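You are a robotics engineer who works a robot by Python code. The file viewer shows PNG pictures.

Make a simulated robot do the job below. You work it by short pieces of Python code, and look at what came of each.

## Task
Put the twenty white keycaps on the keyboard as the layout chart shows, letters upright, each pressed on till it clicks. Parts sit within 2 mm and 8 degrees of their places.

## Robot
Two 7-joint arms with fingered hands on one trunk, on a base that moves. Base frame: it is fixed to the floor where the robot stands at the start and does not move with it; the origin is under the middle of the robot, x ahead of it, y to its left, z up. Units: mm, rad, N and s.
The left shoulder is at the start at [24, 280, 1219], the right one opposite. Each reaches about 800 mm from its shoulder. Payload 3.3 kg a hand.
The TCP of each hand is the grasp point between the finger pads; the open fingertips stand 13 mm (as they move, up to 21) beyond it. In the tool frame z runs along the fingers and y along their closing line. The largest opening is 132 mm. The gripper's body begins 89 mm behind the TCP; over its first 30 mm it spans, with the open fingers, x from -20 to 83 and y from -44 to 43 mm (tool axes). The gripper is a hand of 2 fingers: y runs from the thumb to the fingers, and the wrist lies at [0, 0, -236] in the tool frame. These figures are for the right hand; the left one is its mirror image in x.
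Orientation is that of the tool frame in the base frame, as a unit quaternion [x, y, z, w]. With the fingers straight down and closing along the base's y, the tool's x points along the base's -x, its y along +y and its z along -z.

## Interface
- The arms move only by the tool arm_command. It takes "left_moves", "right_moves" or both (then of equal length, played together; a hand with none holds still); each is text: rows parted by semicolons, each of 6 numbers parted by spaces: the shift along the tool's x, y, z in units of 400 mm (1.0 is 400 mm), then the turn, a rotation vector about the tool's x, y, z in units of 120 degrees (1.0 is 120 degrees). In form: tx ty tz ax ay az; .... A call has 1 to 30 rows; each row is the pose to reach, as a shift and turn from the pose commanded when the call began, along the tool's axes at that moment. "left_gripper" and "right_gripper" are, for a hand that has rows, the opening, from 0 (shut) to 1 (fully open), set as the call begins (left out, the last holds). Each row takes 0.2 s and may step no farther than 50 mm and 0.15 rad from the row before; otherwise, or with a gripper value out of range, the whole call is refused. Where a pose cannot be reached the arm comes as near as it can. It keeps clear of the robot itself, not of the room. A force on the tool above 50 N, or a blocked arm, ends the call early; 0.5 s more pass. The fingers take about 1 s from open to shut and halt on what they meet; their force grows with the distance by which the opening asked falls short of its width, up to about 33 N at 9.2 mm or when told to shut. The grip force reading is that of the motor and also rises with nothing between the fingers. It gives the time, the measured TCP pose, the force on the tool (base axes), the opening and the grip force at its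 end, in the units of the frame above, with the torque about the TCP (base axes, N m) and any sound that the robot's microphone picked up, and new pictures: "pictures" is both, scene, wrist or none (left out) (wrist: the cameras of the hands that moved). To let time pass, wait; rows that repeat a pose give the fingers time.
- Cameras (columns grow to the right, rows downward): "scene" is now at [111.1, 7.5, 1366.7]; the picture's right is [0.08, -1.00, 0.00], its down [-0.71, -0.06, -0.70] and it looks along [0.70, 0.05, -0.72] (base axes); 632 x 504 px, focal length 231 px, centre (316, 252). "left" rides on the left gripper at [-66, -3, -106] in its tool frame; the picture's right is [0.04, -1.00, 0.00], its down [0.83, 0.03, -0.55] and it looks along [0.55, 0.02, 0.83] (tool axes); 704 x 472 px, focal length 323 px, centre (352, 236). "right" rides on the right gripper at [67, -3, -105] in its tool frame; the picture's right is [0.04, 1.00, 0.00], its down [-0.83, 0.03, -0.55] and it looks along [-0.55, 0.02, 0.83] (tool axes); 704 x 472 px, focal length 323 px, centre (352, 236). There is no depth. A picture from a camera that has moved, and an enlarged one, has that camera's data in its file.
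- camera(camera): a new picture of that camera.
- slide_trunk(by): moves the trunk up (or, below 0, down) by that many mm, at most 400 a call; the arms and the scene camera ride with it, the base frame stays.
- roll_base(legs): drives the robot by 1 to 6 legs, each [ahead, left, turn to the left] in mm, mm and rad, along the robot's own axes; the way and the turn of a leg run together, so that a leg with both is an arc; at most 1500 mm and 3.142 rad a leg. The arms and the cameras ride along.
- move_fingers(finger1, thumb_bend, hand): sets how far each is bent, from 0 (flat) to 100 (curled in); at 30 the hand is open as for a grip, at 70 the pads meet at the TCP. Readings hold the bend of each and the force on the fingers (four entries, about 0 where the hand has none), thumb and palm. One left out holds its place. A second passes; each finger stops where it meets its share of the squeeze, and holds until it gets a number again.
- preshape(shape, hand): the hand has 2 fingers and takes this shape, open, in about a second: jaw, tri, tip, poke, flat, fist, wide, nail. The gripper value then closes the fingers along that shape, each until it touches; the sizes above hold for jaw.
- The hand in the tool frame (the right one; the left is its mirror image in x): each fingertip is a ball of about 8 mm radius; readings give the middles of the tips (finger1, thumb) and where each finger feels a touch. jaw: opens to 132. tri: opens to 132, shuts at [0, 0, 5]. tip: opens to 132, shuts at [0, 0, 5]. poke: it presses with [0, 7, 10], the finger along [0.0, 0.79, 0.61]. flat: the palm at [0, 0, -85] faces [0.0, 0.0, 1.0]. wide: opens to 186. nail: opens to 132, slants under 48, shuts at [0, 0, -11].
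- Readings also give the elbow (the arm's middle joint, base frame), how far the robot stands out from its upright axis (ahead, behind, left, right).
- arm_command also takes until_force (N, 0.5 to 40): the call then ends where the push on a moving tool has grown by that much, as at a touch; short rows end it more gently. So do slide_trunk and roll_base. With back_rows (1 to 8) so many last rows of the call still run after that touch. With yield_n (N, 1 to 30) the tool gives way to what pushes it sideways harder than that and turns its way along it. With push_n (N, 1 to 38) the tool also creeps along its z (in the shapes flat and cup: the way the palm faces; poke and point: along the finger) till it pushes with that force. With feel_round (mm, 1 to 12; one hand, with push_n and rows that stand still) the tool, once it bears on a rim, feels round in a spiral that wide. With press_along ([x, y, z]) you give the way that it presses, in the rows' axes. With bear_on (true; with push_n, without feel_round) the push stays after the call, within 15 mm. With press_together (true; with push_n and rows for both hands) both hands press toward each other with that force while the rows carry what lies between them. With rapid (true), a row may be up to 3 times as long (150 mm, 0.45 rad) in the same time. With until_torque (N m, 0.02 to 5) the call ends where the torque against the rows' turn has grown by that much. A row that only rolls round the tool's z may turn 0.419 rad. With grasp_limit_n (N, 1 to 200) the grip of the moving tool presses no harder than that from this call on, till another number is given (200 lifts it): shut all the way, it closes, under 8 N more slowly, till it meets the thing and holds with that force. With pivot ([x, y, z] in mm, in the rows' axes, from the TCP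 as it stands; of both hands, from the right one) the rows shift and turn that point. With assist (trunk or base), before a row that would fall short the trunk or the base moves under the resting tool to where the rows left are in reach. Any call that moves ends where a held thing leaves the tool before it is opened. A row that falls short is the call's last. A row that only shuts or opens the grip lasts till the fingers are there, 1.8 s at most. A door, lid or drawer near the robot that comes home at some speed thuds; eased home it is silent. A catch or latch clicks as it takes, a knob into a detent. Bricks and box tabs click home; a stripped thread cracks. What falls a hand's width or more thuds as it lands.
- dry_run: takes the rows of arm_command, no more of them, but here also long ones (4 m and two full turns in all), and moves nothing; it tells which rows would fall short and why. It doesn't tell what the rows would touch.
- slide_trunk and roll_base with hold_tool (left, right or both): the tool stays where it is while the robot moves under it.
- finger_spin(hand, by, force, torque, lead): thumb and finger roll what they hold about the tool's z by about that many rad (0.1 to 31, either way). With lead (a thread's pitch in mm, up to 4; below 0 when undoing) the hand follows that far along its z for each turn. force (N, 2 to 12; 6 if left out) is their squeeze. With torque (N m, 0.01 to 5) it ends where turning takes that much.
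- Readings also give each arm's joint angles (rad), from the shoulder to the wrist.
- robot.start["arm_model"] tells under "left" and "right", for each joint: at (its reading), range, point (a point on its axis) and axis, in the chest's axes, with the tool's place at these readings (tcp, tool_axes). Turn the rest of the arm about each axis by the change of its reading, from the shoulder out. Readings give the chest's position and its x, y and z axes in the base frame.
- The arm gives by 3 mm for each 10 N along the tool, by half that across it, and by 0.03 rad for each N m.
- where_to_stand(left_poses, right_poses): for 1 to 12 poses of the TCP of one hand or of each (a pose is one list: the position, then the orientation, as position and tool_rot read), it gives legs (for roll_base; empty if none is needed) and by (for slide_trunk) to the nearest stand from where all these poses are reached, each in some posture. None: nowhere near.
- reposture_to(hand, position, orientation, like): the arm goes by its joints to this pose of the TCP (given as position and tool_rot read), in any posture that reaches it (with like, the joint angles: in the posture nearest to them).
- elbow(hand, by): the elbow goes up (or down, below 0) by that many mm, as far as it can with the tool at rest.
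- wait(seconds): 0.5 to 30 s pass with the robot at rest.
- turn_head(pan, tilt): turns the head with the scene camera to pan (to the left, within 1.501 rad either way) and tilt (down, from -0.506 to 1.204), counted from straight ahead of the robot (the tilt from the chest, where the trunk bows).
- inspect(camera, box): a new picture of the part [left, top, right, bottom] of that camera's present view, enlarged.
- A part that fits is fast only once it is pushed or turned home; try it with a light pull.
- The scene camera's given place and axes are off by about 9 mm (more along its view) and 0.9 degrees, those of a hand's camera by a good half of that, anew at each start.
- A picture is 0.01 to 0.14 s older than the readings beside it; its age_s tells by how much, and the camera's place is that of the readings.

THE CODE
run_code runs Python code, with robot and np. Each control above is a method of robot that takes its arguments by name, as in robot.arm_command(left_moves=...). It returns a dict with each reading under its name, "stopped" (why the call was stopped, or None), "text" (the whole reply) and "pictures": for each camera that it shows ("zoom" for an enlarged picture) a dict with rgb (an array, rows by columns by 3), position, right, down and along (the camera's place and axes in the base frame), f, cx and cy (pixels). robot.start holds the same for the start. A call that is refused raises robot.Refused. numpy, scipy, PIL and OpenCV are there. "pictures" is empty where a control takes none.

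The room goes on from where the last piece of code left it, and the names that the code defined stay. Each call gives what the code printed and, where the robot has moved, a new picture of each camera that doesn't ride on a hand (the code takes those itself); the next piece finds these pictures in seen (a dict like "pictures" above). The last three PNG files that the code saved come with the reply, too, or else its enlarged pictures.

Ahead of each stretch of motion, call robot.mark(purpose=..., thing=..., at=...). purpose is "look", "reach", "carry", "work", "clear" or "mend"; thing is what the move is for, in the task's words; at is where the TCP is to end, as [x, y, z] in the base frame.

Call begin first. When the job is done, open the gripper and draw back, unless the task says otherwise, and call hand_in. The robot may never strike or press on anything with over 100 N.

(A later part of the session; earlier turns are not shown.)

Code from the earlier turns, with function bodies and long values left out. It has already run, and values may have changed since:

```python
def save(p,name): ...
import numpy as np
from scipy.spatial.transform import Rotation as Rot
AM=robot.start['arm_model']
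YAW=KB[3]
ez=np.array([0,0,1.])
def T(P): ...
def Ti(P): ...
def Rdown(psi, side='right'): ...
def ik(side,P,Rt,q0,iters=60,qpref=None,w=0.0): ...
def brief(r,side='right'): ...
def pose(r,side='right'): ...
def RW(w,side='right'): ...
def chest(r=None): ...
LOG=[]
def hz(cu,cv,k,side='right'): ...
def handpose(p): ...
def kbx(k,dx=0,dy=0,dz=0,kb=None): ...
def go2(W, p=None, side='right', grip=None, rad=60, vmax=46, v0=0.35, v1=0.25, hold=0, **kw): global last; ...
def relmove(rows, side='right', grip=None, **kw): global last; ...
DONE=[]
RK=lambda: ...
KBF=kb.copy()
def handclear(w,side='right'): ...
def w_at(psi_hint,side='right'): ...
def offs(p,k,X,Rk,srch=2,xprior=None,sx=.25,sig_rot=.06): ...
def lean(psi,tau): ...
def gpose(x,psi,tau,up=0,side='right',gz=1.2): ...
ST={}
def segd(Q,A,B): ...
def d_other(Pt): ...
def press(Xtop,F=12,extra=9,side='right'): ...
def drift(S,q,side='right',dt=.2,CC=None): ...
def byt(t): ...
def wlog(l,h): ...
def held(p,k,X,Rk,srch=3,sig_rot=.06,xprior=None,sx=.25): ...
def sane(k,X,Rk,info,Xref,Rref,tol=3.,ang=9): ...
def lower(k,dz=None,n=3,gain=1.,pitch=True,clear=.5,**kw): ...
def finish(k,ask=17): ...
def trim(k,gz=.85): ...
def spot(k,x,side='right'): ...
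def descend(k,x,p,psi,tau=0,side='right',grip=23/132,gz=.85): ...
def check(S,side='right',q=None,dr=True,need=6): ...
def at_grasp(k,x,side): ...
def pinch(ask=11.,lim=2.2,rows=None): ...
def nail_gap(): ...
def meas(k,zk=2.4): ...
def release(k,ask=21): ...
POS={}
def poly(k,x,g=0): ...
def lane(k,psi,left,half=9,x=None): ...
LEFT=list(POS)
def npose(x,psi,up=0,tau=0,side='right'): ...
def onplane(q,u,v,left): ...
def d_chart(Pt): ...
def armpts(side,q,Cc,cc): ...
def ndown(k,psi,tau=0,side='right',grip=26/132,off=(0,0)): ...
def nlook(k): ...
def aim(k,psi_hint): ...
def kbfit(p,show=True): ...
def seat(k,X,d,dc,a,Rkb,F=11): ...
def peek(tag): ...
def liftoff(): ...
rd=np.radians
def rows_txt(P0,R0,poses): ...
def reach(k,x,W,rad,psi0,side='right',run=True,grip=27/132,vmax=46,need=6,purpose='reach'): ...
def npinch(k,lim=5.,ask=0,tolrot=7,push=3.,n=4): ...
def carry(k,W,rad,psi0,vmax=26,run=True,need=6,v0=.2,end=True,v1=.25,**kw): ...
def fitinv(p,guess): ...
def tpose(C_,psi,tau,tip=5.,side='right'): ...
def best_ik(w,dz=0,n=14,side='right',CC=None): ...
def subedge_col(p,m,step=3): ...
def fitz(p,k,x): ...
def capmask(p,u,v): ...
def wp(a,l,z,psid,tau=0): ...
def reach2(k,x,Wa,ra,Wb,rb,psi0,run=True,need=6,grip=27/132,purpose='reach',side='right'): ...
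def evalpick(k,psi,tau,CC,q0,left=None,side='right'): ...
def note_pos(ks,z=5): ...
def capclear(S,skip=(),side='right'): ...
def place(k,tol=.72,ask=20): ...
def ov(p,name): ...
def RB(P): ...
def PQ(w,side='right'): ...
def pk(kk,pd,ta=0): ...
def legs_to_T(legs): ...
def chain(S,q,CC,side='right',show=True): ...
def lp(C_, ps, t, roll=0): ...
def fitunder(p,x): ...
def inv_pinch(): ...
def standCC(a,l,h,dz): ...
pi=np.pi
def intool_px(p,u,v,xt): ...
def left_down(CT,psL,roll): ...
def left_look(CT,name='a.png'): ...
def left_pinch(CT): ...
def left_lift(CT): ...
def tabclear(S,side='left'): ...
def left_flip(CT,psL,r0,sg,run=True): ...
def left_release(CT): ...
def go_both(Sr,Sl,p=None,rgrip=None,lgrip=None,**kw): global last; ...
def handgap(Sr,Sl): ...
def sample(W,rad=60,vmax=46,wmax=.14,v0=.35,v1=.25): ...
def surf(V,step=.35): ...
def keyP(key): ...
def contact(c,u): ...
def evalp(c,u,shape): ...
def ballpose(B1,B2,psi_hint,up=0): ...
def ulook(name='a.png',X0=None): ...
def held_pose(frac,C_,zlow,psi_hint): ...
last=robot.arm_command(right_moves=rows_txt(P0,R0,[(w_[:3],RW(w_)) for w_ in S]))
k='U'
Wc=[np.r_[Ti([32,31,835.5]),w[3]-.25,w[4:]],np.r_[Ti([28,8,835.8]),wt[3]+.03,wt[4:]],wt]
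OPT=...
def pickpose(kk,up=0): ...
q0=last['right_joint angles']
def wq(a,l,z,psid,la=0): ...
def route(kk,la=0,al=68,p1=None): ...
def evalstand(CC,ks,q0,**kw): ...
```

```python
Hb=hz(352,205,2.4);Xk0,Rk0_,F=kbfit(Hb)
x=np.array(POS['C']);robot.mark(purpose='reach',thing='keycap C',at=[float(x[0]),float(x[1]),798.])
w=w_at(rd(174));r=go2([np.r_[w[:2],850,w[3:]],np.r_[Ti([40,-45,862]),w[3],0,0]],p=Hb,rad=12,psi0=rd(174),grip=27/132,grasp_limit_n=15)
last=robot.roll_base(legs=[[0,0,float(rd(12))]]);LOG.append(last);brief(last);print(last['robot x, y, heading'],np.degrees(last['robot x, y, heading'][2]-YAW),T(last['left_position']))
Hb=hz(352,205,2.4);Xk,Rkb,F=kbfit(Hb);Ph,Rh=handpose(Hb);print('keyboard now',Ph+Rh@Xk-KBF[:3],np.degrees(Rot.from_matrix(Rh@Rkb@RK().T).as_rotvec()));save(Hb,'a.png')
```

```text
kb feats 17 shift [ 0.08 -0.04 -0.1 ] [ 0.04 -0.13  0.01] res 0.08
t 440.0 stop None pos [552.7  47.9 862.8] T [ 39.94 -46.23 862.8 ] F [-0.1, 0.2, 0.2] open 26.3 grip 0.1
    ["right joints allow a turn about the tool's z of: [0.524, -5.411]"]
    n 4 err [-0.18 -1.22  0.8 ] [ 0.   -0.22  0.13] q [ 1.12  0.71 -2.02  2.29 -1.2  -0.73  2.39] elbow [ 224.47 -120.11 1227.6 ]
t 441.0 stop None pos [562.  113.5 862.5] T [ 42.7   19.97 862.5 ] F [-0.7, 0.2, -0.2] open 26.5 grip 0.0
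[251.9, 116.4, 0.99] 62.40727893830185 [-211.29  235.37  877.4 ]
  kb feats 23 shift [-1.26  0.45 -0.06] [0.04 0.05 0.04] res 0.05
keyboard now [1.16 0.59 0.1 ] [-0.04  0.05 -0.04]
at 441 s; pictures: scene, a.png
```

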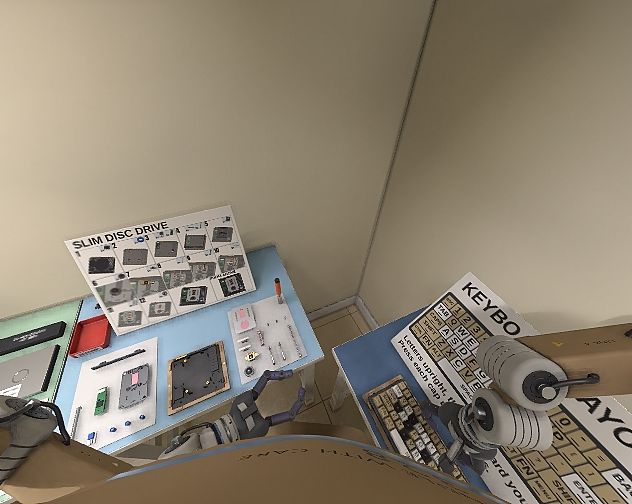

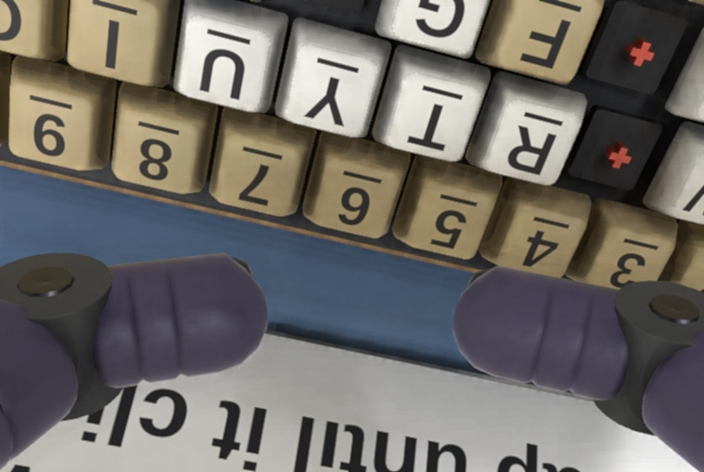

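```python
k='C';x=np.array(POS[k]);psi=x[2]+2*pi;tau=rd(7);w=w_at(rd(186));print(np.degrees([psi,w[3]]),lane(k,psi,LEFT),handclear(npose(x,psi,0,tau)))
W=[wp(58,-250,860,195),wp(356,-256,850,198),wp(362,-70,845,200,rd(2)),np.r_[Ti([369,-16,838]),psi-.03,lean(psi,tau*.9)],npose(x,psi,28,tau)];rad=[70,70,25,8]
reach(k,x,W,rad,rd(186),run=False,need=5)
x=reach(k,x,W,rad,rd(186),need=5);save(hz(352,236,1),'a.png');note_pos(['L','E']);note_pos(['ENTER'],3)
```

```text
[213.43 186.42] ((3.4, 'ENTER'), 99) (np.float64(39.96651955027125), np.float64(7.08023781072086))
rows 20 hand to chart 18 at 8 to wall 7 | sim q [ 0.79  1.23 -1.46  1.3  -0.79 -0.12  0.42] elbow [ 265.96 -163.58 1255.67] arm clear 20 max err 0.0
    every row is in reach
rows 20 hand to chart 18 at 8 to wall 7 | sim q [ 0.79  1.23 -1.46  1.3  -0.79 -0.12  0.42] elbow [ 265.96 -163.58 1255.67] arm clear 20 max err 0.0
    every row is in reach
t 446.2 stop None pos [888.9  53.1 825.9] T [373.97  -7.75 825.9 ] F [-0.6, -0.1, 0.2] open 26.6 grip 0.1
    ["right joints allow a turn about the tool's z of: [2.793, -3.491]"]
    n 20 err [ 0.99 -2.2   0.28] [-0.    0.11  0.21] q [ 0.68  1.25 -1.3   1.32 -0.83 -0.15  0.39] elbow [ 261.33 -171.41 1251.4 ]
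  cap [888.25  56.06  -2.56 808.37] -146.7 z by size 808.8 rms 0.35
L [386.9  97.  808.7] 1.0 0.62 809.9 moved [1.77 1.19 0.01] True
E [334.8  94.5 808.6] -4.2 4.31 809.5 moved [ 1.06  1.15 -0.  ] False
ENTER [344.3  48.8 808. ] 0.3 1.9 807.5 moved [2.   2.16 0.  ] False
at 446 s; pictures: scene, c.png, a.png
```

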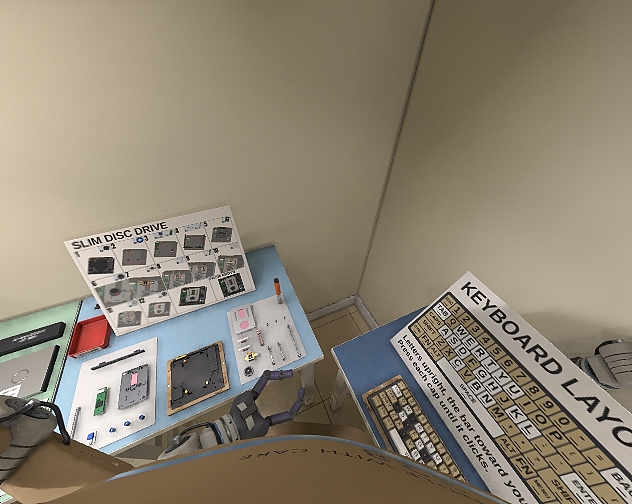

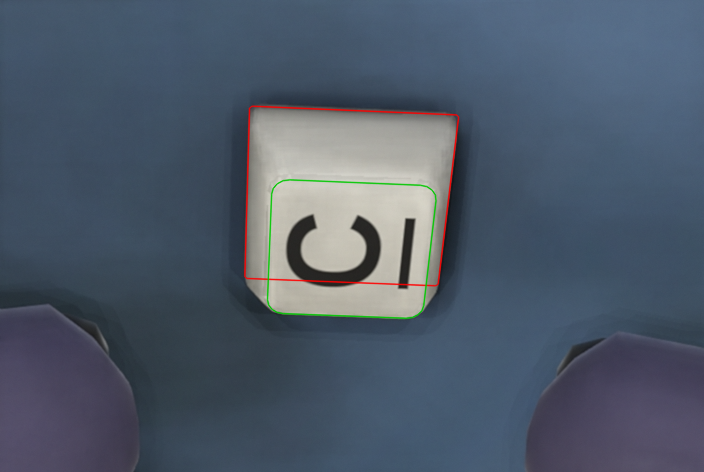

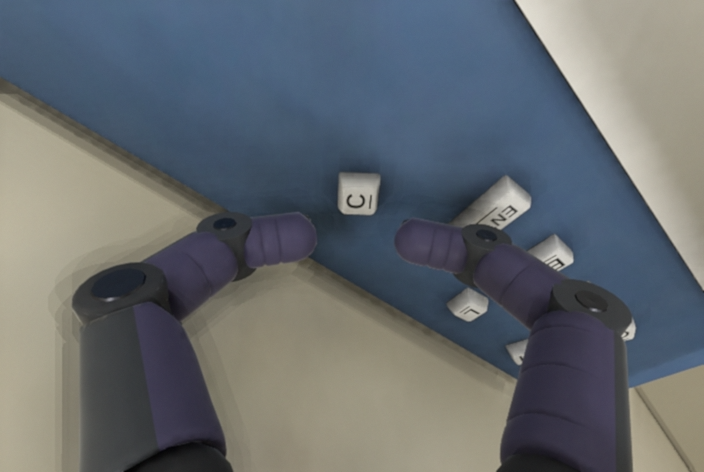

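```python
for kk in('ENTER','E','A','H','D'):POS[kk]=np.array(POS[kk])+[1.1,.8,0,0]
X=ndown(k,psi,tau,grip=25/132)
npinch(k,lim=2.9,push=2.,ask=11);liftoff();psi=ST['psi']
w=w_at(psi);Wc=[wp(366,-40,803,203,tau),wp(364,-90,803,200,tau),wp(356,-254,803,222,tau),wp(200,-254,803,245,tau),wp(120,-250,805,252,tau)];rad=[15,25,70,25]
print(capclear(sample([w]+Wc,rad=rad,vmax=19,v0=.2),[k]))
carry(k,Wc,rad,psi,vmax=19,v0=.2,end=False,need=5)
```

```text
t 447.7 stop None pos [889.8  59.7 798. ] T [374.22  -1.1  798.  ] F [0.7, -0.2, 2.5] open 26.3 grip 8.1
    ["right joints allow a turn about the tool's z of: [6.283, -3.84]"]
    n 5 err [1.3  3.48 0.68] [-0.08 -0.15 -0.11] q [ 0.66  1.16 -1.31  1.19 -0.77 -0.14  0.35] elbow [ 257.29 -155.03 1231.3 ]
  cap in tool [  1.65  -1.31 -10.89] yaw -0.1 rms 0.3 z by size 808.3 tips [[0.1, 19.2, -11.2], [-0.2, -20.9, -11.9]] [1.5, 0.0, 0.0, 0.0, 1.3, 0.0]
t 448.5 stop stopped in row 2 (right hand): the held thing left the tool; the commanded pose is now the measured one pos [887.3  57.7 795.8] T [371.93  -3.33 795.8 ] F [-0.7, -1.0, 3.8] open 22.4 grip 0.1
    ["right joints allow a turn about the tool's z of: [6.283, -3.84]", 'stopped in row 2 (right hand): the held thing left the tool; the commanded pose is now the measured one']
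  set down [1.7, 0.0, 0.0, 0.1, 2.5, 0.1]
  cap in tool [  1.24  -0.62 -12.33] yaw 0.6 rms 0.28 z by size 808.0 tips [[0.7, 17.3, -11.4], [0.1, -19.8, -11.7]] [1.7, 0.0, 0.0, 0.1, 2.5, 0.1]
t 449.8 stop None pos [887.3  57.4 796.1] T [371.96  -3.63 796.1 ] F [0.0, -0.4, 2.6] open 13.3 grip 2.5
    ["right joints allow a turn about the tool's z of: [6.283, -3.84]"]
  tips [[0.3, 14.5, -10.8], [0.4, -15.4, -11.8]] [[0.9, 8.3, -6.0], [2.6, -9.0, -7.1]] [2.0, 0.0, 0.0, 0.1, 2.4, 0.0]
  in hand [  1.4   -0.49 -11.87] [-0.01 -0.78 -0.39] (166, 113, 0.24, [-0.1, 1.17], 1.0)
t 451.4 stop None pos [888.   58.2 801.1] T [372.57  -2.77 801.1 ] F [-0.3, 0.0, 0.3] open 12.4 grip 3.0
    ["right joints allow a turn about the tool's z of: [6.283, -3.84]"]
  lifted tips [[0.3, 14.5, -10.8], [0.4, -15.4, -11.8]] [[0.9, 8.6, -5.6], [2.6, -9.7, -6.8]] [2.0, 0.1, 0.1, 0.0, 2.0, 0.0] 
   in hand [  1.69  -0.46 -11.76] d [0.29 0.03 0.11] [-0.17  0.79  0.31] (166, 116, 0.14, [-0.09, 0.39], 1.0)
Traceback (most recent call last):
  File "code219", line 3, in <module>
    npinch(k,lim=2.9,push=2.,ask=11);liftoff();psi=ST['psi']
                                     ~~~~~~~^^
  File "code110", line 6, in liftoff
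    f=r[side+'_finger forces'];assert min(f[0],f[4])>2 and ST['X'][2]<-9.1,'slipped'
                                      ^^^^^^^^^^^^^^^^^^^^^^^^^^^^^^^^^^^^
AssertionError: slipped
at 451 s; pictures: scene, a.png, b.png
```

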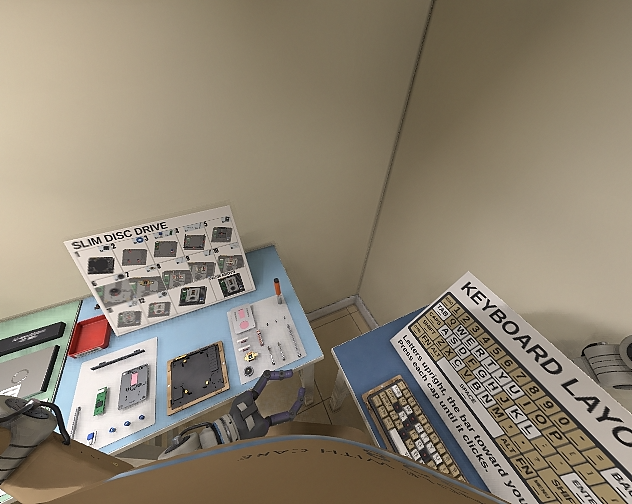

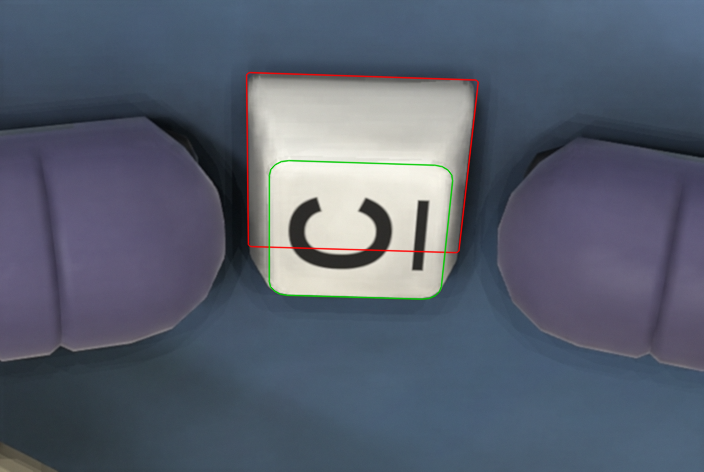

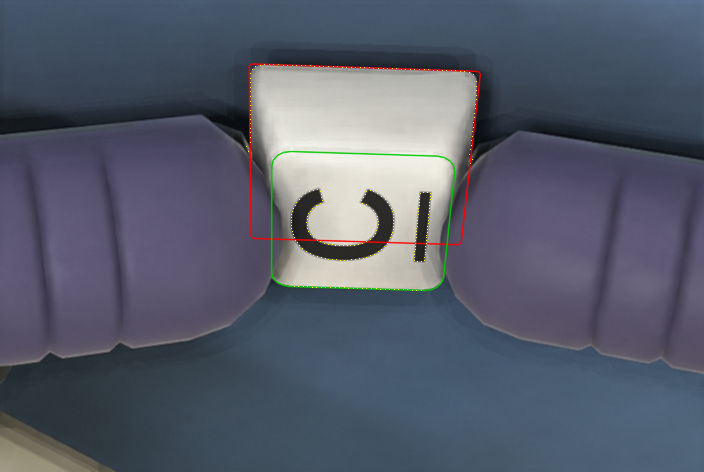

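```python
def liftoff():
    k=ST['k'];side=ST['side'];robot.mark(purpose='carry',thing='keycap '+k,at=[float(v) for v in kbx(k,dz=4)])
    n=pose(last,side)[1].T@ez;r=relmove([n*z for z in(0,.4,.9,1.6,2.6,4.2)],side=side);assert not r['stopped'];x0=ST['X'][0];peek('lifted');ST['Xg'][0]=(ST['X'][0]+x0)/2
    f=r[side+'_finger forces'];assert min(f[0],f[4])>1.2 and ST['X'][2]<-9.1,'slipped'
psi=ST['psi'];w=w_at(psi);Wc=[wp(366,-40,803,203,tau),wp(364,-90,803,200,tau),wp(356,-254,803,222,tau),wp(200,-254,803,245,tau),wp(120,-250,805,252,tau)];rad=[15,25,70,25]
print(capclear(sample([w]+Wc,rad=rad,vmax=19,v0=.2),[k]))
carry(k,Wc,rad,psi,vmax=19,v0=.2,end=False,need=5)
```

```text
(9.1, 'ENTER', 0.0)
rows 28 hand to chart 21 at 4 to wall 9 | sim q [-0.18  1.43 -1.8   1.94  0.59 -0.42 -0.51] elbow [ 233.3  -270.59 1271.94] arm clear 23 max err 0.0
    every row is in reach
    swing [ -3.82  -0.9  153.63]
t 457.5 stop None pos [ 613.6 -162.2  803.2] T [ 121.35 -249.26  803.2 ] F [-0.2, 0.3, -0.2] open 12.2 grip 2.4
    ["right joints allow a turn about the tool's z of: [3.491, -2.443]"]
    n 28 err [ 1.42  0.6  -1.8 ] [ 0.32  0.12 -0.12] q [-0.24  1.42 -1.74  1.93  0.59 -0.41 -0.52] elbow [ 230.89 -270.42 1273.2 ]
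  tips [[0.3, 12.5, -11.0], [0.4, -15.4, -11.8]] [[1.8, 7.8, -5.5], [2.2, -10.0, -8.1]] [1.7, 0.0, 0.0, 0.1, 1.7, 0.0]
  in hand [  1.67  -0.45 -10.93] creep 0.8 [ 1.16  1.71 -0.31] (166, 117, 0.14, [-0.03, 0.27], 0.99)
at 458 s; pictures: scene, b.png
```

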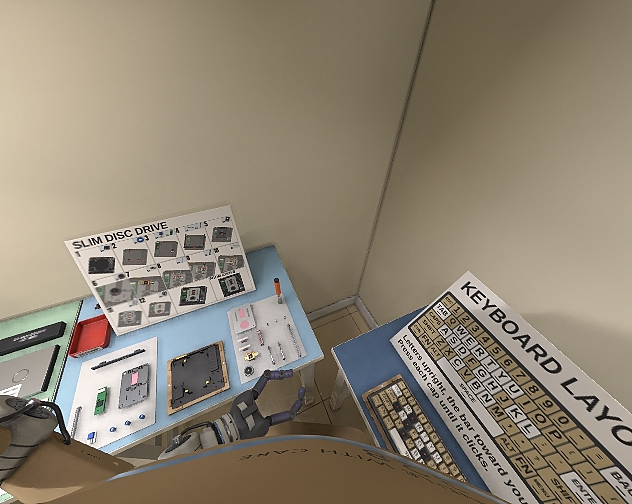

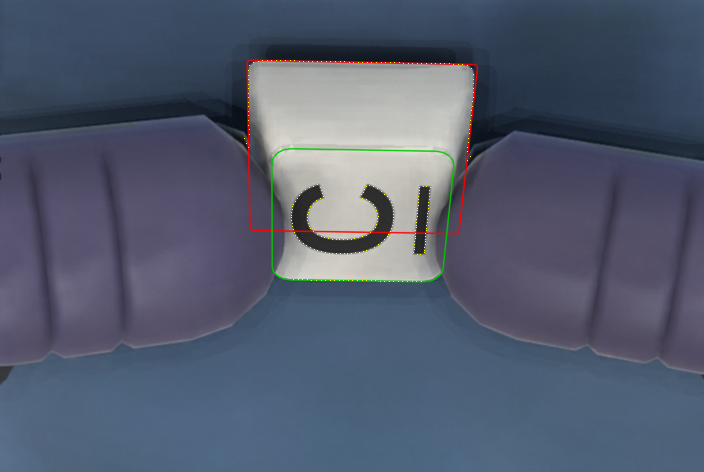

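```python
import inspect as _I
wt=aim('C',rd(264));print(wt)
W=[wp(85,-245,822,255,tau),wp(52,-200,842,258,tau),wp(45,-30,844,262,tau),np.r_[wt[:2],845,wt[3:]],wt]
carry('C',W,[20,40,50,6],rd(252),vmax=17,v0=.25,run=False,need=5)
```

```text
[505.96 154.22 838.75   4.6    0.15  -0.  ]
rows 26 hand to chart 21 at 8 to wall 240 | sim q [ 0.7   0.59 -1.6   2.16 -1.39 -1.01  0.97] elbow [ 189.2   -41.88 1141.54] arm clear 29 max err 0.0
    every row is in reach
    swing [ 36.73 346.04 137.9 ]
at 458 s; pictures: scene
```

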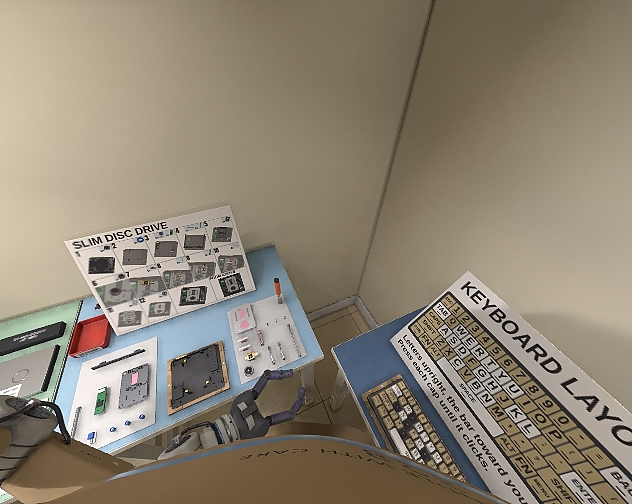

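```python
d=carry('C',W,[20,40,50,6],rd(252),vmax=17,v0=.25,need=5)
```

```text
rows 26 hand to chart 21 at 8 to wall 240 | sim q [ 0.7   0.59 -1.6   2.16 -1.39 -1.01  0.97] elbow [ 189.2   -41.88 1141.54] arm clear 29 max err 0.0
    every row is in reach
    swing [ 36.73 346.04 137.9 ]
t 463.9 stop None pos [505.8 152.2 840.7] T [-17.06  52.91 840.7 ] F [0.2, 0.6, -0.9] open 10.7 grip 0.8
    ["right joints allow a turn about the tool's z of: [1.92, -4.189]"]
    n 26 err [-0.16 -2.02  1.95] [-0.28 -0.09  0.09] q [ 0.91  0.55 -1.91  2.2  -1.23 -0.99  1.08] elbow [ 198.98    0.66 1168.9 ]
  tips [[0.5, 13.0, -9.3], [0.0, -13.9, -11.5]] [[0.3, 6.5, -9.4], [-0.4, -7.9, -8.0]] [1.2, 0.0, 0.0, 0.0, 1.0, 0.0]
  kb feats 16 shift [-0.7   0.58 -0.8 ] [ 0.05  0.04 -0.03] res 0.07
  in hand [ 1.75  0.22 -9.76] creep 1.29 [ 1.41 -0.21  0.25] (157, 117, 0.15, [0.0, 0.16], 0.94) 
  from seat (right, back, up) [ 2.41  0.08 16.49] turn [ 1.26  0.09 -0.75]
at 464 s; pictures: scene, b.png
```

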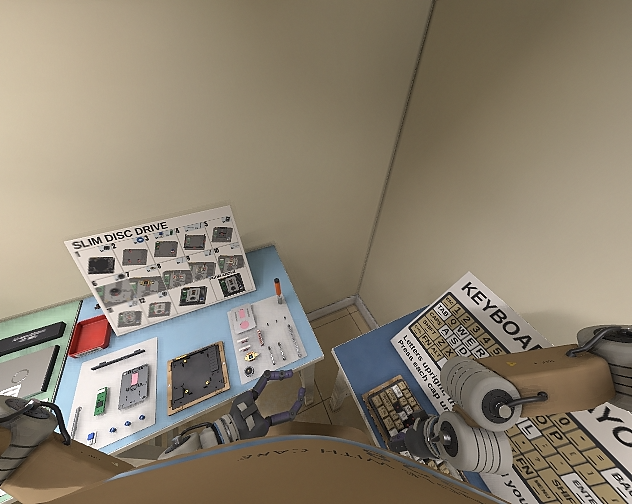

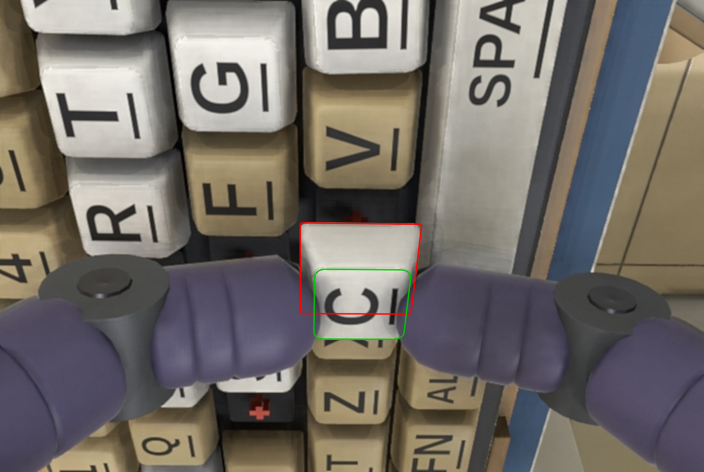

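```python
place('C');print(DONE,LEFT)
```

```text
aim dz 9.3 shift [-0.72 -0.01  7.42] turn [-0.11  0.01 -0.74]
t 464.8 stop None pos [506.6 155.6 833.4] T [-16.6   56.38 833.4 ] F [-0.1, 1.0, -0.4] open 11.0 grip 0.5
    ["right joints allow a turn about the tool's z of: [2.094, -4.189]"]
  tips [[0.4, 12.3, -10.9], [0.0, -13.9, -11.5]] [[0.7, 6.9, -8.4], [1.7, -6.3, -9.3]] [1.0, 0.0, 0.0, 0.0, 1.0, 0.1]
  kb feats 16 shift [-1.41  0.37 -0.4 ] [-0.03  0.01  0.02] res 0.08
  in hand [ 1.77  0.21 -9.98] creep -0.18 [-0.7   0.15  0.06] (166, 119, 0.15, [-0.01, 0.22], 0.97) 
  from seat (right, back, up) [-0.13  0.11  9.1 ] turn [ 0.65 -0.15 -0.16]
  gap 1.1
t 465.8 stop None pos [506.5 155.7 833.6] T [-16.71  56.47 833.6 ] F [0.3, -0.5, 0.2] open 17.9 grip 0.1
    ["right joints allow a turn about the tool's z of: [2.094, -4.189]"]
  tips [[0.0, 18.2, -9.8], [-0.6, -19.4, -9.9]] None
  kb feats 16 shift [-1.42  0.37 -0.48] [ 0.06  0.04 -0.02] res 0.1
  in tool [ 3.7   0.08 -2.8 ] (166, 115, 0.08, [-0.18, 0.03], 0.99) | top from seat [0.65 0.01 1.8 ] if centred [ 0.   -0.03  1.  ] turn [ 0.01  0.43 -0.13]
t 466.5 stop None pos [506.2 152.7 834.1] T [-16.71  53.45 834.1 ] F [1.1, -0.2, -0.4] open 18.1 grip 0.1
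    ["right joints allow a turn about the tool's z of: [1.92, -4.189]"]
t 469.2 stop stopped in row 8 (right hand): the force on the tool changed by as much as was asked; the commanded pose now lies on the row's line, as far along as the tool got pos [504.5 151.2 828.5] T [-18.25  51.79 828.5 ] F [0.3, 0.5, 2.2] open 0.1 grip 14.7
    ["right joints allow a turn about the tool's z of: [1.92, -4.189]", 'heard: snap', "stopped in row 8 (right hand): the force on the tool changed by as much as was asked; the commanded pose now lies on the row's line, as far along as the tool got"]
  CLICK C 14
['Y', 'SPACE', 'N', 'B', 'S', 'G', 'BACK', 'W', 'R', 'TAB', 'K', 'T', 'U', 'C'] ['ENTER', 'L', 'E', 'A', 'H', 'D']
at 469 s; pictures: scene, b.png, a.png
```

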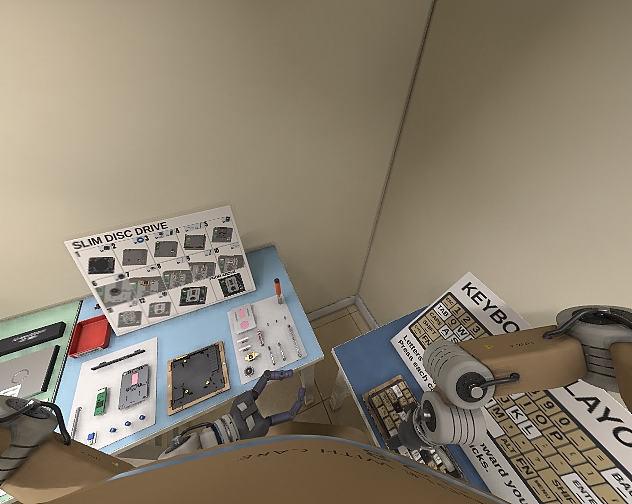

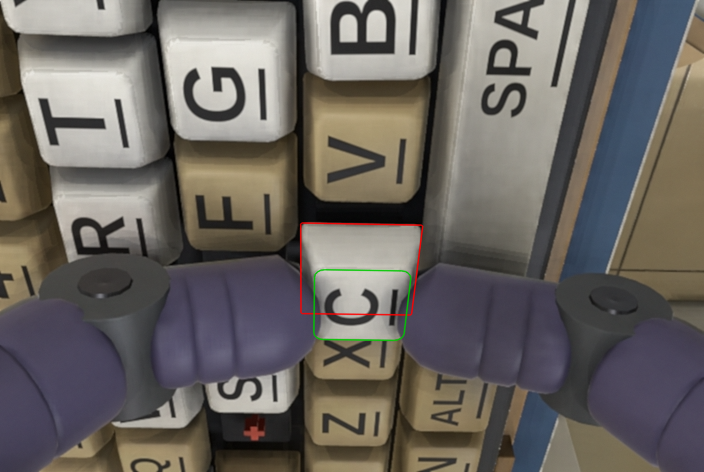

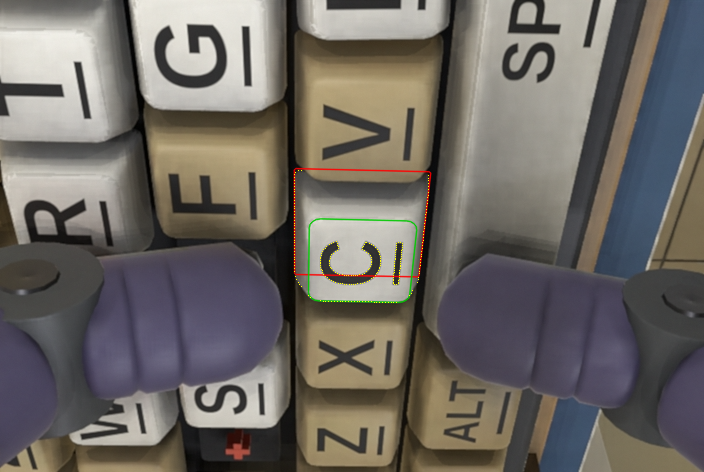

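```python
k='L';x=POS[k];psi=rd(181);tau=6
print(lane(k,psi,LEFT))
w0=w_at(rd(264));print(w0,T(w0[:3]))
tau=rd(6)
W=[np.r_[w0[:2],852,w0[3:]],wp(45,-30,860,258),wp(58,-250,860,235),wp(356,-256,850,198),wp(362,40,845,198),npose(x,psi,28,tau)]
rad=[15,50,70,60,25]
reach(k,x,W,rad,rd(264),run=False,need=5)
print(handclear(npose(x,psi,0,tau)),handclear(npose(x,psi,0,rd(4))),handclear(npose(x,psi,0,rd(8))))
```

```text
((16.1, 'H'), 99)
[504.5  151.2  828.5    4.61   0.01   0.02] [-18.25  51.79 828.5 ]
rows 24 hand to chart 29 at 10 to wall 14 | sim q [ 0.97  0.82 -1.35  0.75 -1.05 -0.18  0.82] elbow [ 246.78  -48.31 1219.7 ] arm clear 7 max err 0.0
    every row is in reach
(np.float64(71.88613872849712), np.float64(13.740429825021351)) (np.float64(73.98975704728007), np.float64(9.54349737952333)) (np.float64(68.59229867131504), np.float64(17.9487101021478))
at 469 s; pictures: scene
```

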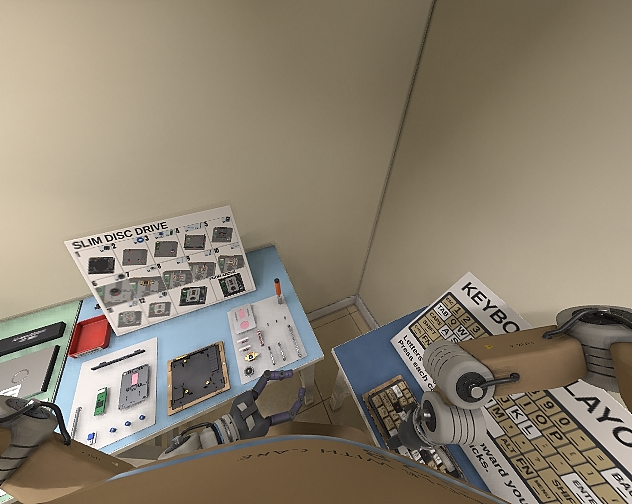

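```python
for t_ in (6,7,8):
    W[-1]=npose(x,psi,28,rd(t_));w=w_at(rd(264));S=sample([w]+W+[npose(x,psi,0,rd(t_))],rad=rad+[5]);q=check(S,q=np.array(last['right_joint angles']))
print(T(kbx('L')),T(kbx('E')),T(kbx('ENTER')),T(kbx('A')),T(kbx('H')),T(kbx('D')))
print([ (j['range']) for j in robot.start['arm_model']['right']['joints']] if 'joints' in robot.start['arm_model']['right'] else robot.start['arm_model']['right'].keys())
```

```text
rows 25 hand to chart 29 at 10 to wall 14 | sim q [ 0.94  0.71 -1.39  0.54 -0.97 -0.11  0.74] elbow [ 230.72  -26.07 1202.93] arm clear 7 max err 0.0
rows 25 hand to chart 29 at 10 to wall 16 | sim q [ 0.93  0.74 -1.37  0.62 -0.96 -0.15  0.77] elbow [ 233.86  -34.05 1203.2 ] arm clear 7 max err 0.0
rows 25 hand to chart 29 at 10 to wall 18 | sim q [ 0.92  0.76 -1.37  0.67 -0.95 -0.18  0.8 ] elbow [ 236.15  -40.61 1203.32] arm clear 8 max err 0.0
[  3.16 -52.93 827.34] [ 21.47  66.25 827.34] [   3.59 -121.99  827.34] [  2.22  99.47 827.34] [  2.81   4.22 827.34] [  2.45  61.37 827.34]
dict_keys(['at', 'range', 'point', 'axis', 'slides', 'tcp', 'tool_axes'])
at 469 s; pictures: none, as the robot has not moved
```

```python
tau=rd(7);W[-1]=npose(x,psi,28,tau);w=w_at(rd(264));S=sample([w]+W+[npose(x,psi,0,tau)],rad=rad+[5])
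CC=chest();Cc,cc=CC;q=np.array(last['right_joint angles'])
for i,w_ in enumerate(S):
    q,e=ik('right',Cc.T@(w_[:3]-cc),Cc.T@RW(w_,'right'),q);A,r_,Wp=armpts('right',q,Cc,cc)
    print(i,T(w_[:3]).round(),round(np.degrees(w_[3])),'chart',round((d_chart(A)-r_).min()),'other',round((d_other(A)-r_).min()),'wall',round((423-A[:,0]-r_).min()),T(Wp[3]).round())
qp=q.copy()
print(np.array(AM['right']['range']))
```

```text
0 [-18.  51. 844.] 264 chart 75 other 435 wall 175 [ 188.   33. 1189.]
1 [ -1.  29. 854.] 263 chart 75 other 419 wall 159 [ 204.   17. 1196.]
2 [ 25.  -6. 857.] 260 chart 76 other 375 wall 133 [ 230.  -25. 1202.]
3 [ 43. -47. 860.] 256 chart 77 other 324 wall 114 [ 249.  -79. 1210.]
4 [ 49. -91. 860.] 252 chart 77 other 268 wall 106 [ 257. -149. 1224.]
5 [  51. -135.  860.] 247 chart 87 other 233 wall 112 [ 251. -221. 1254.]
6 [  54. -179.  860.] 242 chart 112 other 230 wall 120 [ 243. -250. 1270.]
7 [  65. -222.  860.] 237 chart 133 other 236 wall 122 [ 241. -262. 1287.]
8 [ 100. -247.  859.] 230 chart 117 other 233 wall 120 [ 243. -266. 1318.]
9 [ 144. -252.  857.] 224 chart 87 other 213 wall 121 [ 242. -269. 1343.]
10 [ 189. -253.  856.] 219 chart 60 other 191 wall 123 [ 240. -271. 1357.]
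11 [ 233. -254.  854.] 213 chart 45 other 164 wall 123 [ 240. -271. 1360.]
12 [ 277. -254.  853.] 208 chart 50 other 142 wall 97 [ 242. -269. 1356.]
13 [ 321. -252.  851.] 202 chart 69 other 129 wall 60 [ 245. -264. 1345.]
14 [ 353. -223.  850.] 199 chart 76 other 152 wall 28 [ 250. -254. 1329.]
15 [ 358. -179.  849.] 198 chart 69 other 195 wall 24 [ 254. -244. 1317.]
16 [ 358. -135.  848.] 198 chart 69 other 238 wall 19 [ 259. -229. 1302.]
17 [359. -90. 847.] 198 chart 70 other 257 wall 15 [ 264. -208. 1285.]
18 [360. -46. 846.] 198 chart 71 other 264 wall 11 [ 267. -180. 1268.]
19 [361.  -1. 846.] 198 chart 72 other 281 wall 8 [ 268. -147. 1253.]
20 [365.  42. 843.] 196 chart 71 other 307 wall 7 [ 265. -108. 1240.]
21 [376.  71. 834.] 189 chart 69 other 327 wall 9 [ 258.  -81. 1230.]
22 [385.  92. 827.] 183 chart 68 other 345 wall 12 [ 251.  -60. 1222.]
23 [387.  97. 809.] 181 chart 58 other 358 wall 15 [ 240.  -43. 1210.]
24 [387.  97. 798.] 181 chart 48 other 366 wall 17 [ 234.  -34. 1203.]
[[-1.15  2.97]
 [-0.4   2.57]
 [-2.57  2.57]
 [ 0.03  2.51]
 [-1.47  1.47]
 [-2.01  2.01]
 [-3.    3.  ]]
at 469 s; pictures: none, as the robot has not moved
```

```python
W=[np.r_[w0[:2],852,w0[3:]],wp(45,-30,860,258),wp(58,-250,860,235),wp(356,-256,850,198),wp(360,-70,846,198,rd(1)),wp(364,45,843,194,rd(6)),npose(x,psi,28,tau)]
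rad=[15,50,70,60,40,25]
S=sample([w0]+W+[npose(x,psi,0,tau)],rad=rad+[5]);qp=chain(S,np.array(last['right_joint angles']),CC)
wg=npose(x,psi,3,tau)
L1=[wp(372,60,815,190,tau),wp(362,0,806,197,rd(4)),wp(361,-110,803,198,rd(2)),wp(356,-256,803,200,rd(2)),wp(200,-256,803,270,rd(4))]
S1=sample([wg]+L1,rad=[20,25,40,70],vmax=19,v0=.2,v1=.25);q1=chain(S1,qp,CC);print(drift(np.vstack([wg,S1]),qp))
wt=np.r_[kbx('L')[:2],839,rd(444.3),lean(rd(444.3),tau)]
L2=[wp(95,-250,815,325,tau),wp(45,-190,843,370,tau),np.r_[wt[:2],845,wt[3:]],wt]
S2=sample([L1[-1]]+L2,rad=[30,40,6],vmax=17,v0=.25,v1=.25);q2=chain(S2,q1,CC);print(drift(np.vstack([L1[-1],S2]),q1))
```

```text
n 24 q [ 0.93  0.74 -1.38  0.62 -0.96 -0.14  0.78] elbow [ 234.  -34. 1203.] arm 14 at 21 hand [28. 16.] table 55 err 0.0 margin 0.09
  n 30 q [ 0.04  1.55 -1.79  1.77  0.24 -0.18 -0.63] elbow [ 244. -260. 1304.] arm 17 at 0 hand [22. 17.] table 59 err 0.0 margin 0.5
[-42.95 -20.44 160.32]
  n 26 q [ 0.84  0.63 -1.91  2.26 -1.42 -0.84 -1.94] elbow [ 206.  -31. 1164.] arm 38 at 21 hand [ 13. 159.] table 61 err 0.0 margin 0.03
[-319.5  -246.18  145.21]
at 469 s; pictures: none, as the robot has not moved
```

```python
x=reach(k,x,W,rad,rd(264),need=6)
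note_pos(['E','A','H','ENTER'])
```

```text
rows 24 hand to chart 29 at 10 to wall 16 | sim q [ 0.96  0.84 -1.34  0.8  -1.04 -0.21  0.85] elbow [ 248.21  -53.48 1219.77] arm clear 13 max err 0.0
    every row is in reach
t 474.3 stop None pos [911.8 158.5 825.7] T [386.32  99.4  825.7 ] F [-0.3, 1.3, 0.6] open 26.6 grip 0.1
    ["right joints allow a turn about the tool's z of: [6.283, -4.538]"]
    n 24 err [-0.68  2.41  0.08] [ 0.03 -0.06  0.12] q [ 0.91  0.84 -1.22  0.81 -1.07 -0.28  0.8 ] elbow [ 246.45  -54.21 1215.  ]
  cap [912.07 155.75   0.01 808.19] 0.7 z by size 808.2 rms 0.24
E [334.4  94.3 808.1] -4.3 0.15 808.0 moved [-0.46  0.14 -0.  ] True
A [341.4 137.  808.2] -132.0 0.37 808.1 moved [-0.33  0.28  0.  ] True
H [391.6 169.6 808.7] -202.4 7.98 809.7 moved [ 0.19  0.   -0.02] False
ENTER [339.7  46.7 807. ] -0.6 9.54 804.2 moved [-3.86 -0.31 -0.02] False
at 474 s; pictures: scene, c.png
```

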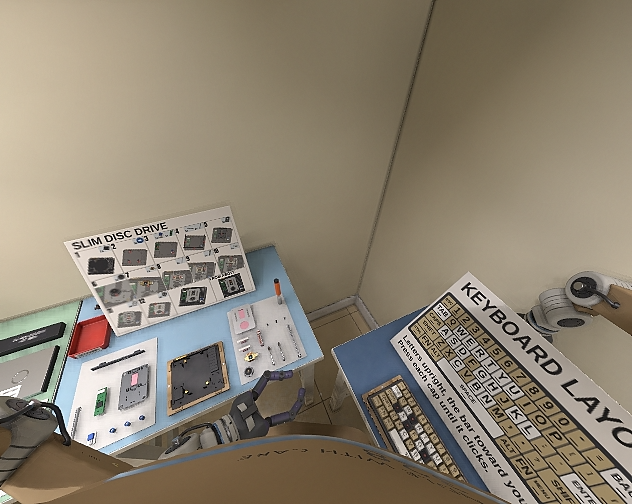

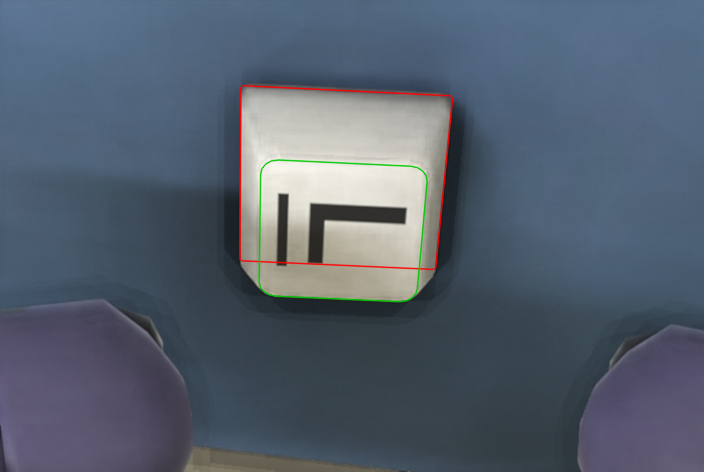

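```python
ndown(k,psi,tau,grip=25/132)
```

```text
t 475.8 stop None pos [915.  154.3 796.7] T [389.92  95.54 796.7 ] F [0.2, 0.3, 4.2] open 27.4 grip 6.0
    ["right joints allow a turn about the tool's z of: [6.283, -4.538]"]
    n 5 err [ 2.64 -1.45 -0.62] [-0.21  0.06  0.23] q [ 0.89  0.75 -1.25  0.61 -0.98 -0.21  0.7 ] elbow [ 234.32  -38.34 1201.2 ]
  cap in tool [  1.58   1.5  -11.24] yaw -179.9 rms 0.57 z by size 808.1 tips [[-0.7, 20.7, -10.9], [-0.2, -21.1, -11.7]] [2.8, 0.0, 0.0, 0.0, 2.1, 0.0]
at 476 s; pictures: scene, a.png
```

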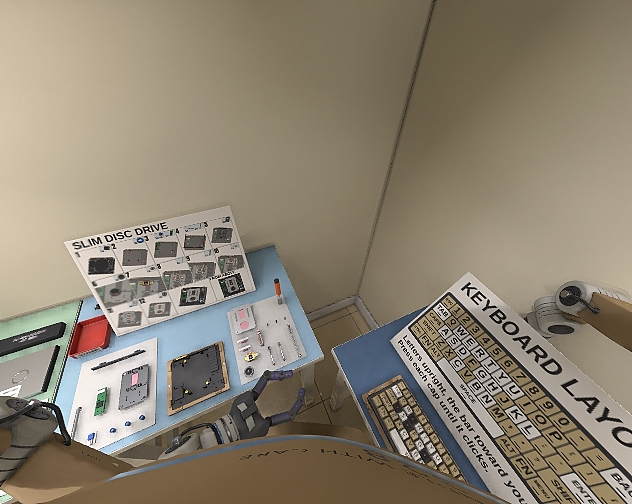

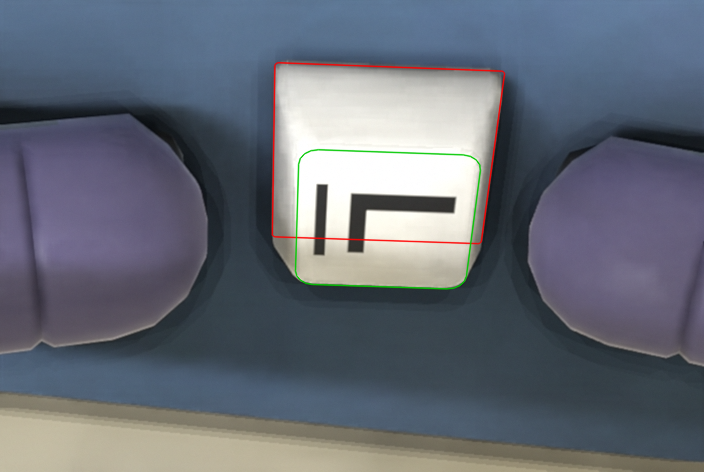

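```python
npinch(k,lim=2.9,push=2.,ask=11);liftoff();psi=ST['psi'];print(np.degrees(psi))
```

```text
t 476.6 stop stopped in row 2 (right hand): the held thing left the tool; the commanded pose is now the measured one pos [913.3 155.9 795.5] T [388.07  96.96 795.5 ] F [-1.2, 0.1, 4.2] open 24.1 grip 0.1
    ["right joints allow a turn about the tool's z of: [6.283, -4.538]", 'stopped in row 2 (right hand): the held thing left the tool; the commanded pose is now the measured one']
  set down [2.2, 0.0, 0.0, 0.0, 2.4, 0.0]
  cap in tool [  1.32  -1.29 -12.13] yaw 178.2 rms 0.46 z by size 808.6 tips [[0.0, 19.1, -12.2], [0.5, -20.1, -12.5]] [2.2, 0.0, 0.0, 0.0, 2.4, 0.0]
t 477.9 stop None pos [913.5 154.  797.8] T [388.46  95.09 797.8 ] F [0.2, -1.1, 0.7] open 13.9 grip 2.9
    ["right joints allow a turn about the tool's z of: [6.283, -4.538]"]
  tips [[0.3, 13.5, -11.5], [-0.2, -15.9, -11.6]] [[1.9, 7.0, -7.4], [1.5, -8.8, -7.8]] [1.6, 0.0, 0.1, 0.0, 1.7, 0.1]
  in hand [  1.64  -0.53 -11.76] [-0.75 -2.06 -1.88] (146, 118, 0.29, [-0.14, 2.19], 0.93)
t 480.0 stop None pos [914.  154.  801.7] T [388.96  95.14 801.7 ] F [-0.1, 0.4, 0.4] open 12.7 grip 2.8
    ["right joints allow a turn about the tool's z of: [6.283, -4.538]"]
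  lifted tips [[0.3, 13.5, -11.5], [1.1, -15.0, -11.2]] [[2.0, 8.7, -6.2], [0.5, -9.4, -7.7]] [1.9, 0.0, 0.0, 0.1, 2.0, 0.0] 
   in hand [  1.75  -0.46 -11.34] d [0.11 0.08 0.42] [-0.02  2.88  0.33] (146, 119, 0.2, [-0.03, -0.46], 0.91)
180.67286755487982
at 480 s; pictures: scene, a.png, b.png
```

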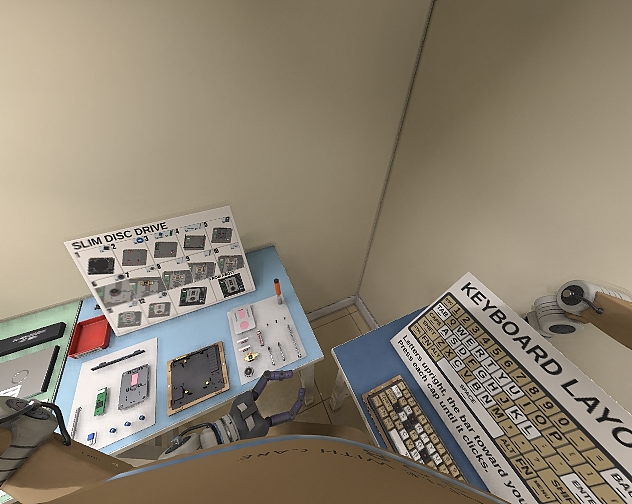

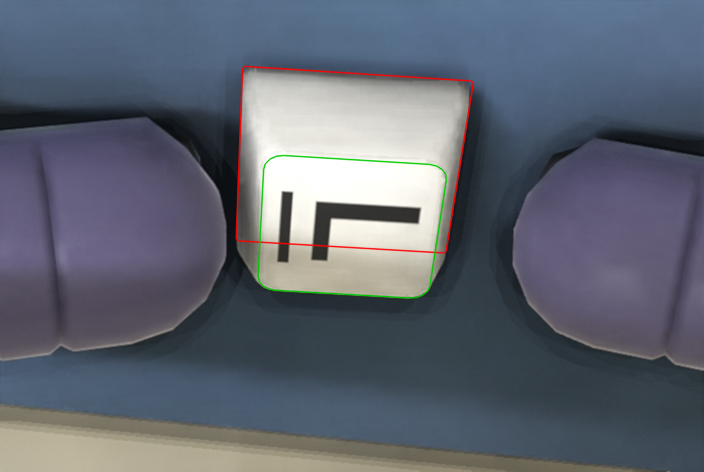

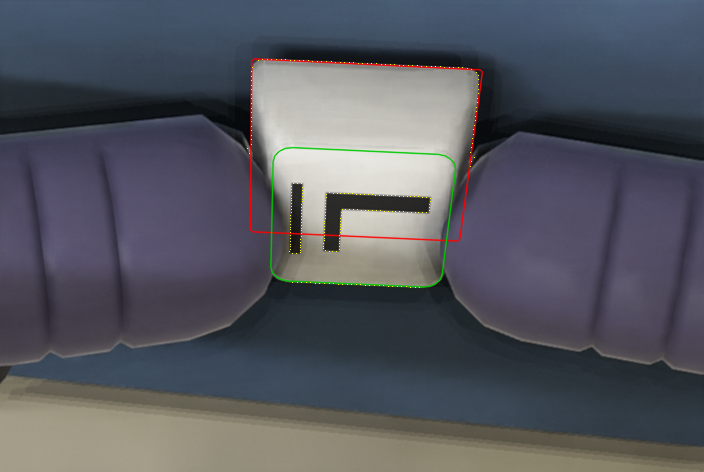

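```python
L1=[wp(380,72,811,186,tau),wp(366,10,811,196,rd(5)),wp(361,-110,804,198,rd(2)),wp(356,-256,804,200,rd(2)),wp(205,-256,804,268,rd(4))]
r1=[12,25,40,70]
w=w_at(psi);S=sample([w]+L1,rad=r1,vmax=19.5,v0=.2,v1=.25);print(len(S),capclear(np.vstack([w,S]),skip=('L',)))
carry(k,L1,r1,psi,vmax=19.5,v0=.2,end=False,need=5,run=False)
if ST['ok']:carry(k,L1,r1,psi,vmax=19.5,v0=.2,end=False,need=5)
```

```text
29 (5.1, 'ENTER', 5.5)
rows 29 hand to chart 23 at 9 to wall 15 | sim q [-0.09  1.55 -1.65  1.76  0.23 -0.17 -0.59] elbow [ 245.13 -261.08 1305.55] arm clear 12 max err 0.0
    every row is in reach
    swing [-48.84 -26.4  168.76]
rows 29 hand to chart 23 at 9 to wall 15 | sim q [-0.09  1.55 -1.65  1.76  0.23 -0.17 -0.59] elbow [ 245.13 -261.08 1305.55] arm clear 12 max err 0.0
    every row is in reach
    swing [-48.84 -26.4  168.76]
t 486.3 stop None pos [ 696.6 -177.7  804. ] T [ 205.48 -256.46  804.  ] F [-0.3, 0.3, 0.3] open 11.4 grip 1.8
    ["right joints allow a turn about the tool's z of: [3.491, -2.269]"]
    n 29 err [ 0.43 -0.51  0.  ] [-0.03 -0.11  0.07] q [-0.16  1.55 -1.59  1.76  0.24 -0.17 -0.59] elbow [ 243.88 -259.58 1307.6 ]
  tips [[0.3, 13.5, -9.1], [-0.1, -15.6, -12.3]] [[1.4, 7.9, -6.8], [-0.6, -8.4, -6.0]] [2.2, 0.0, 0.0, 0.0, 2.1, 0.1]
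  in hand [ 1.71  0.12 -9.95] creep 1.33 [ 3.78  1.37 -0.91] (146, 115, 0.19, [0.06, -0.64], 0.98)
at 486 s; pictures: scene, b.png
```

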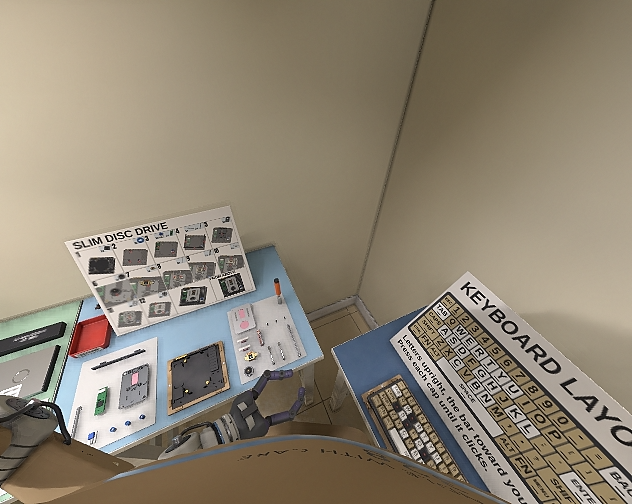

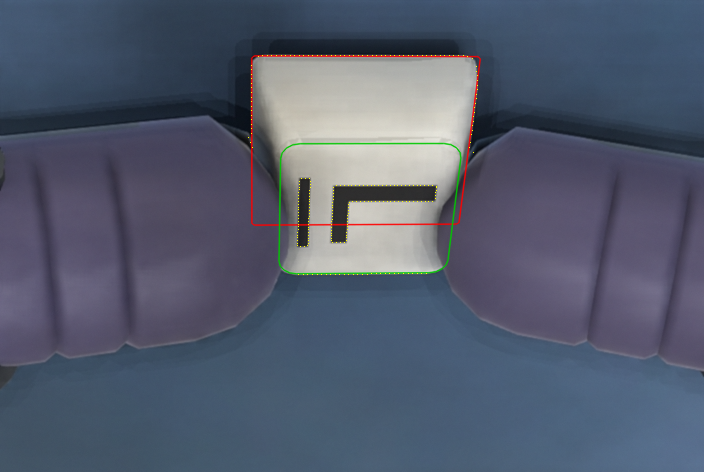

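```python
wt=aim('L',rd(444));print(wt,np.degrees(wt[3]))
q0=np.array(last['right_joint angles']);w=w_at(rd(268))
for (a1,p1,p2,vm) in [(95,325,370,17),(95,325,370,14.5),(100,345,390,14.5),(100,360,410,14.5),(100,300,340,14.5)]:
    L2=[wp(a1,-250,812,p1,rd(5)),wp(45,-190,843,p2,tau),np.r_[wt[:2],845,wt[3:]],wt]
    S2=sample([w]+L2,rad=[30,40,6],vmax=vm,v0=.25,v1=.25);q2=chain(S2,q0,CC);print(drift(np.vstack([w,S2]),q0))
```

```text
[515.52  41.68 839.74   7.75  -0.16  -0.04] 444.2433133543269
  n 26 q [ 0.97  0.47 -2.11  2.25 -1.4  -0.79 -1.73] elbow [ 186.   18. 1173.] arm 40 at 20 hand [ 13. 153.] table 62 err 0.0 margin 0.05
[-489.87 -497.21  161.62]
  n 27 q [ 0.95  0.48 -2.09  2.25 -1.42 -0.79 -1.73] elbow [ 187.   14. 1170.] arm 39 at 21 hand [ 12. 153.] table 62 err 0.0 margin 0.03
[-469.1  -482.17  153.85]
  n 29 q [ 0.95  0.48 -2.09  2.25 -1.43 -0.79 -1.73] elbow [ 187.   14. 1170.] arm 46 at 22 hand [  9. 152.] table 62 err 0.0 margin 0.03
[-385.01 -554.93  148.17]
  n 31 q [ 0.95  0.48 -2.09  2.25 -1.42 -0.79 -1.73] elbow [ 187.   15. 1170.] arm 41 at 24 hand [  4. 152.] table 62 err 0.0 margin 0.03
[-286.3  -553.61  131.99]
  n 30 q [ 0.95  0.48 -2.08  2.25 -1.43 -0.79 -1.73] elbow [ 187.   13. 1170.] arm 39 at 22 hand [ 10. 153.] table 62 err 0.0 margin 0.02
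[-490.74 -327.57  141.32]
at 486 s; pictures: none, as the robot has not moved
```

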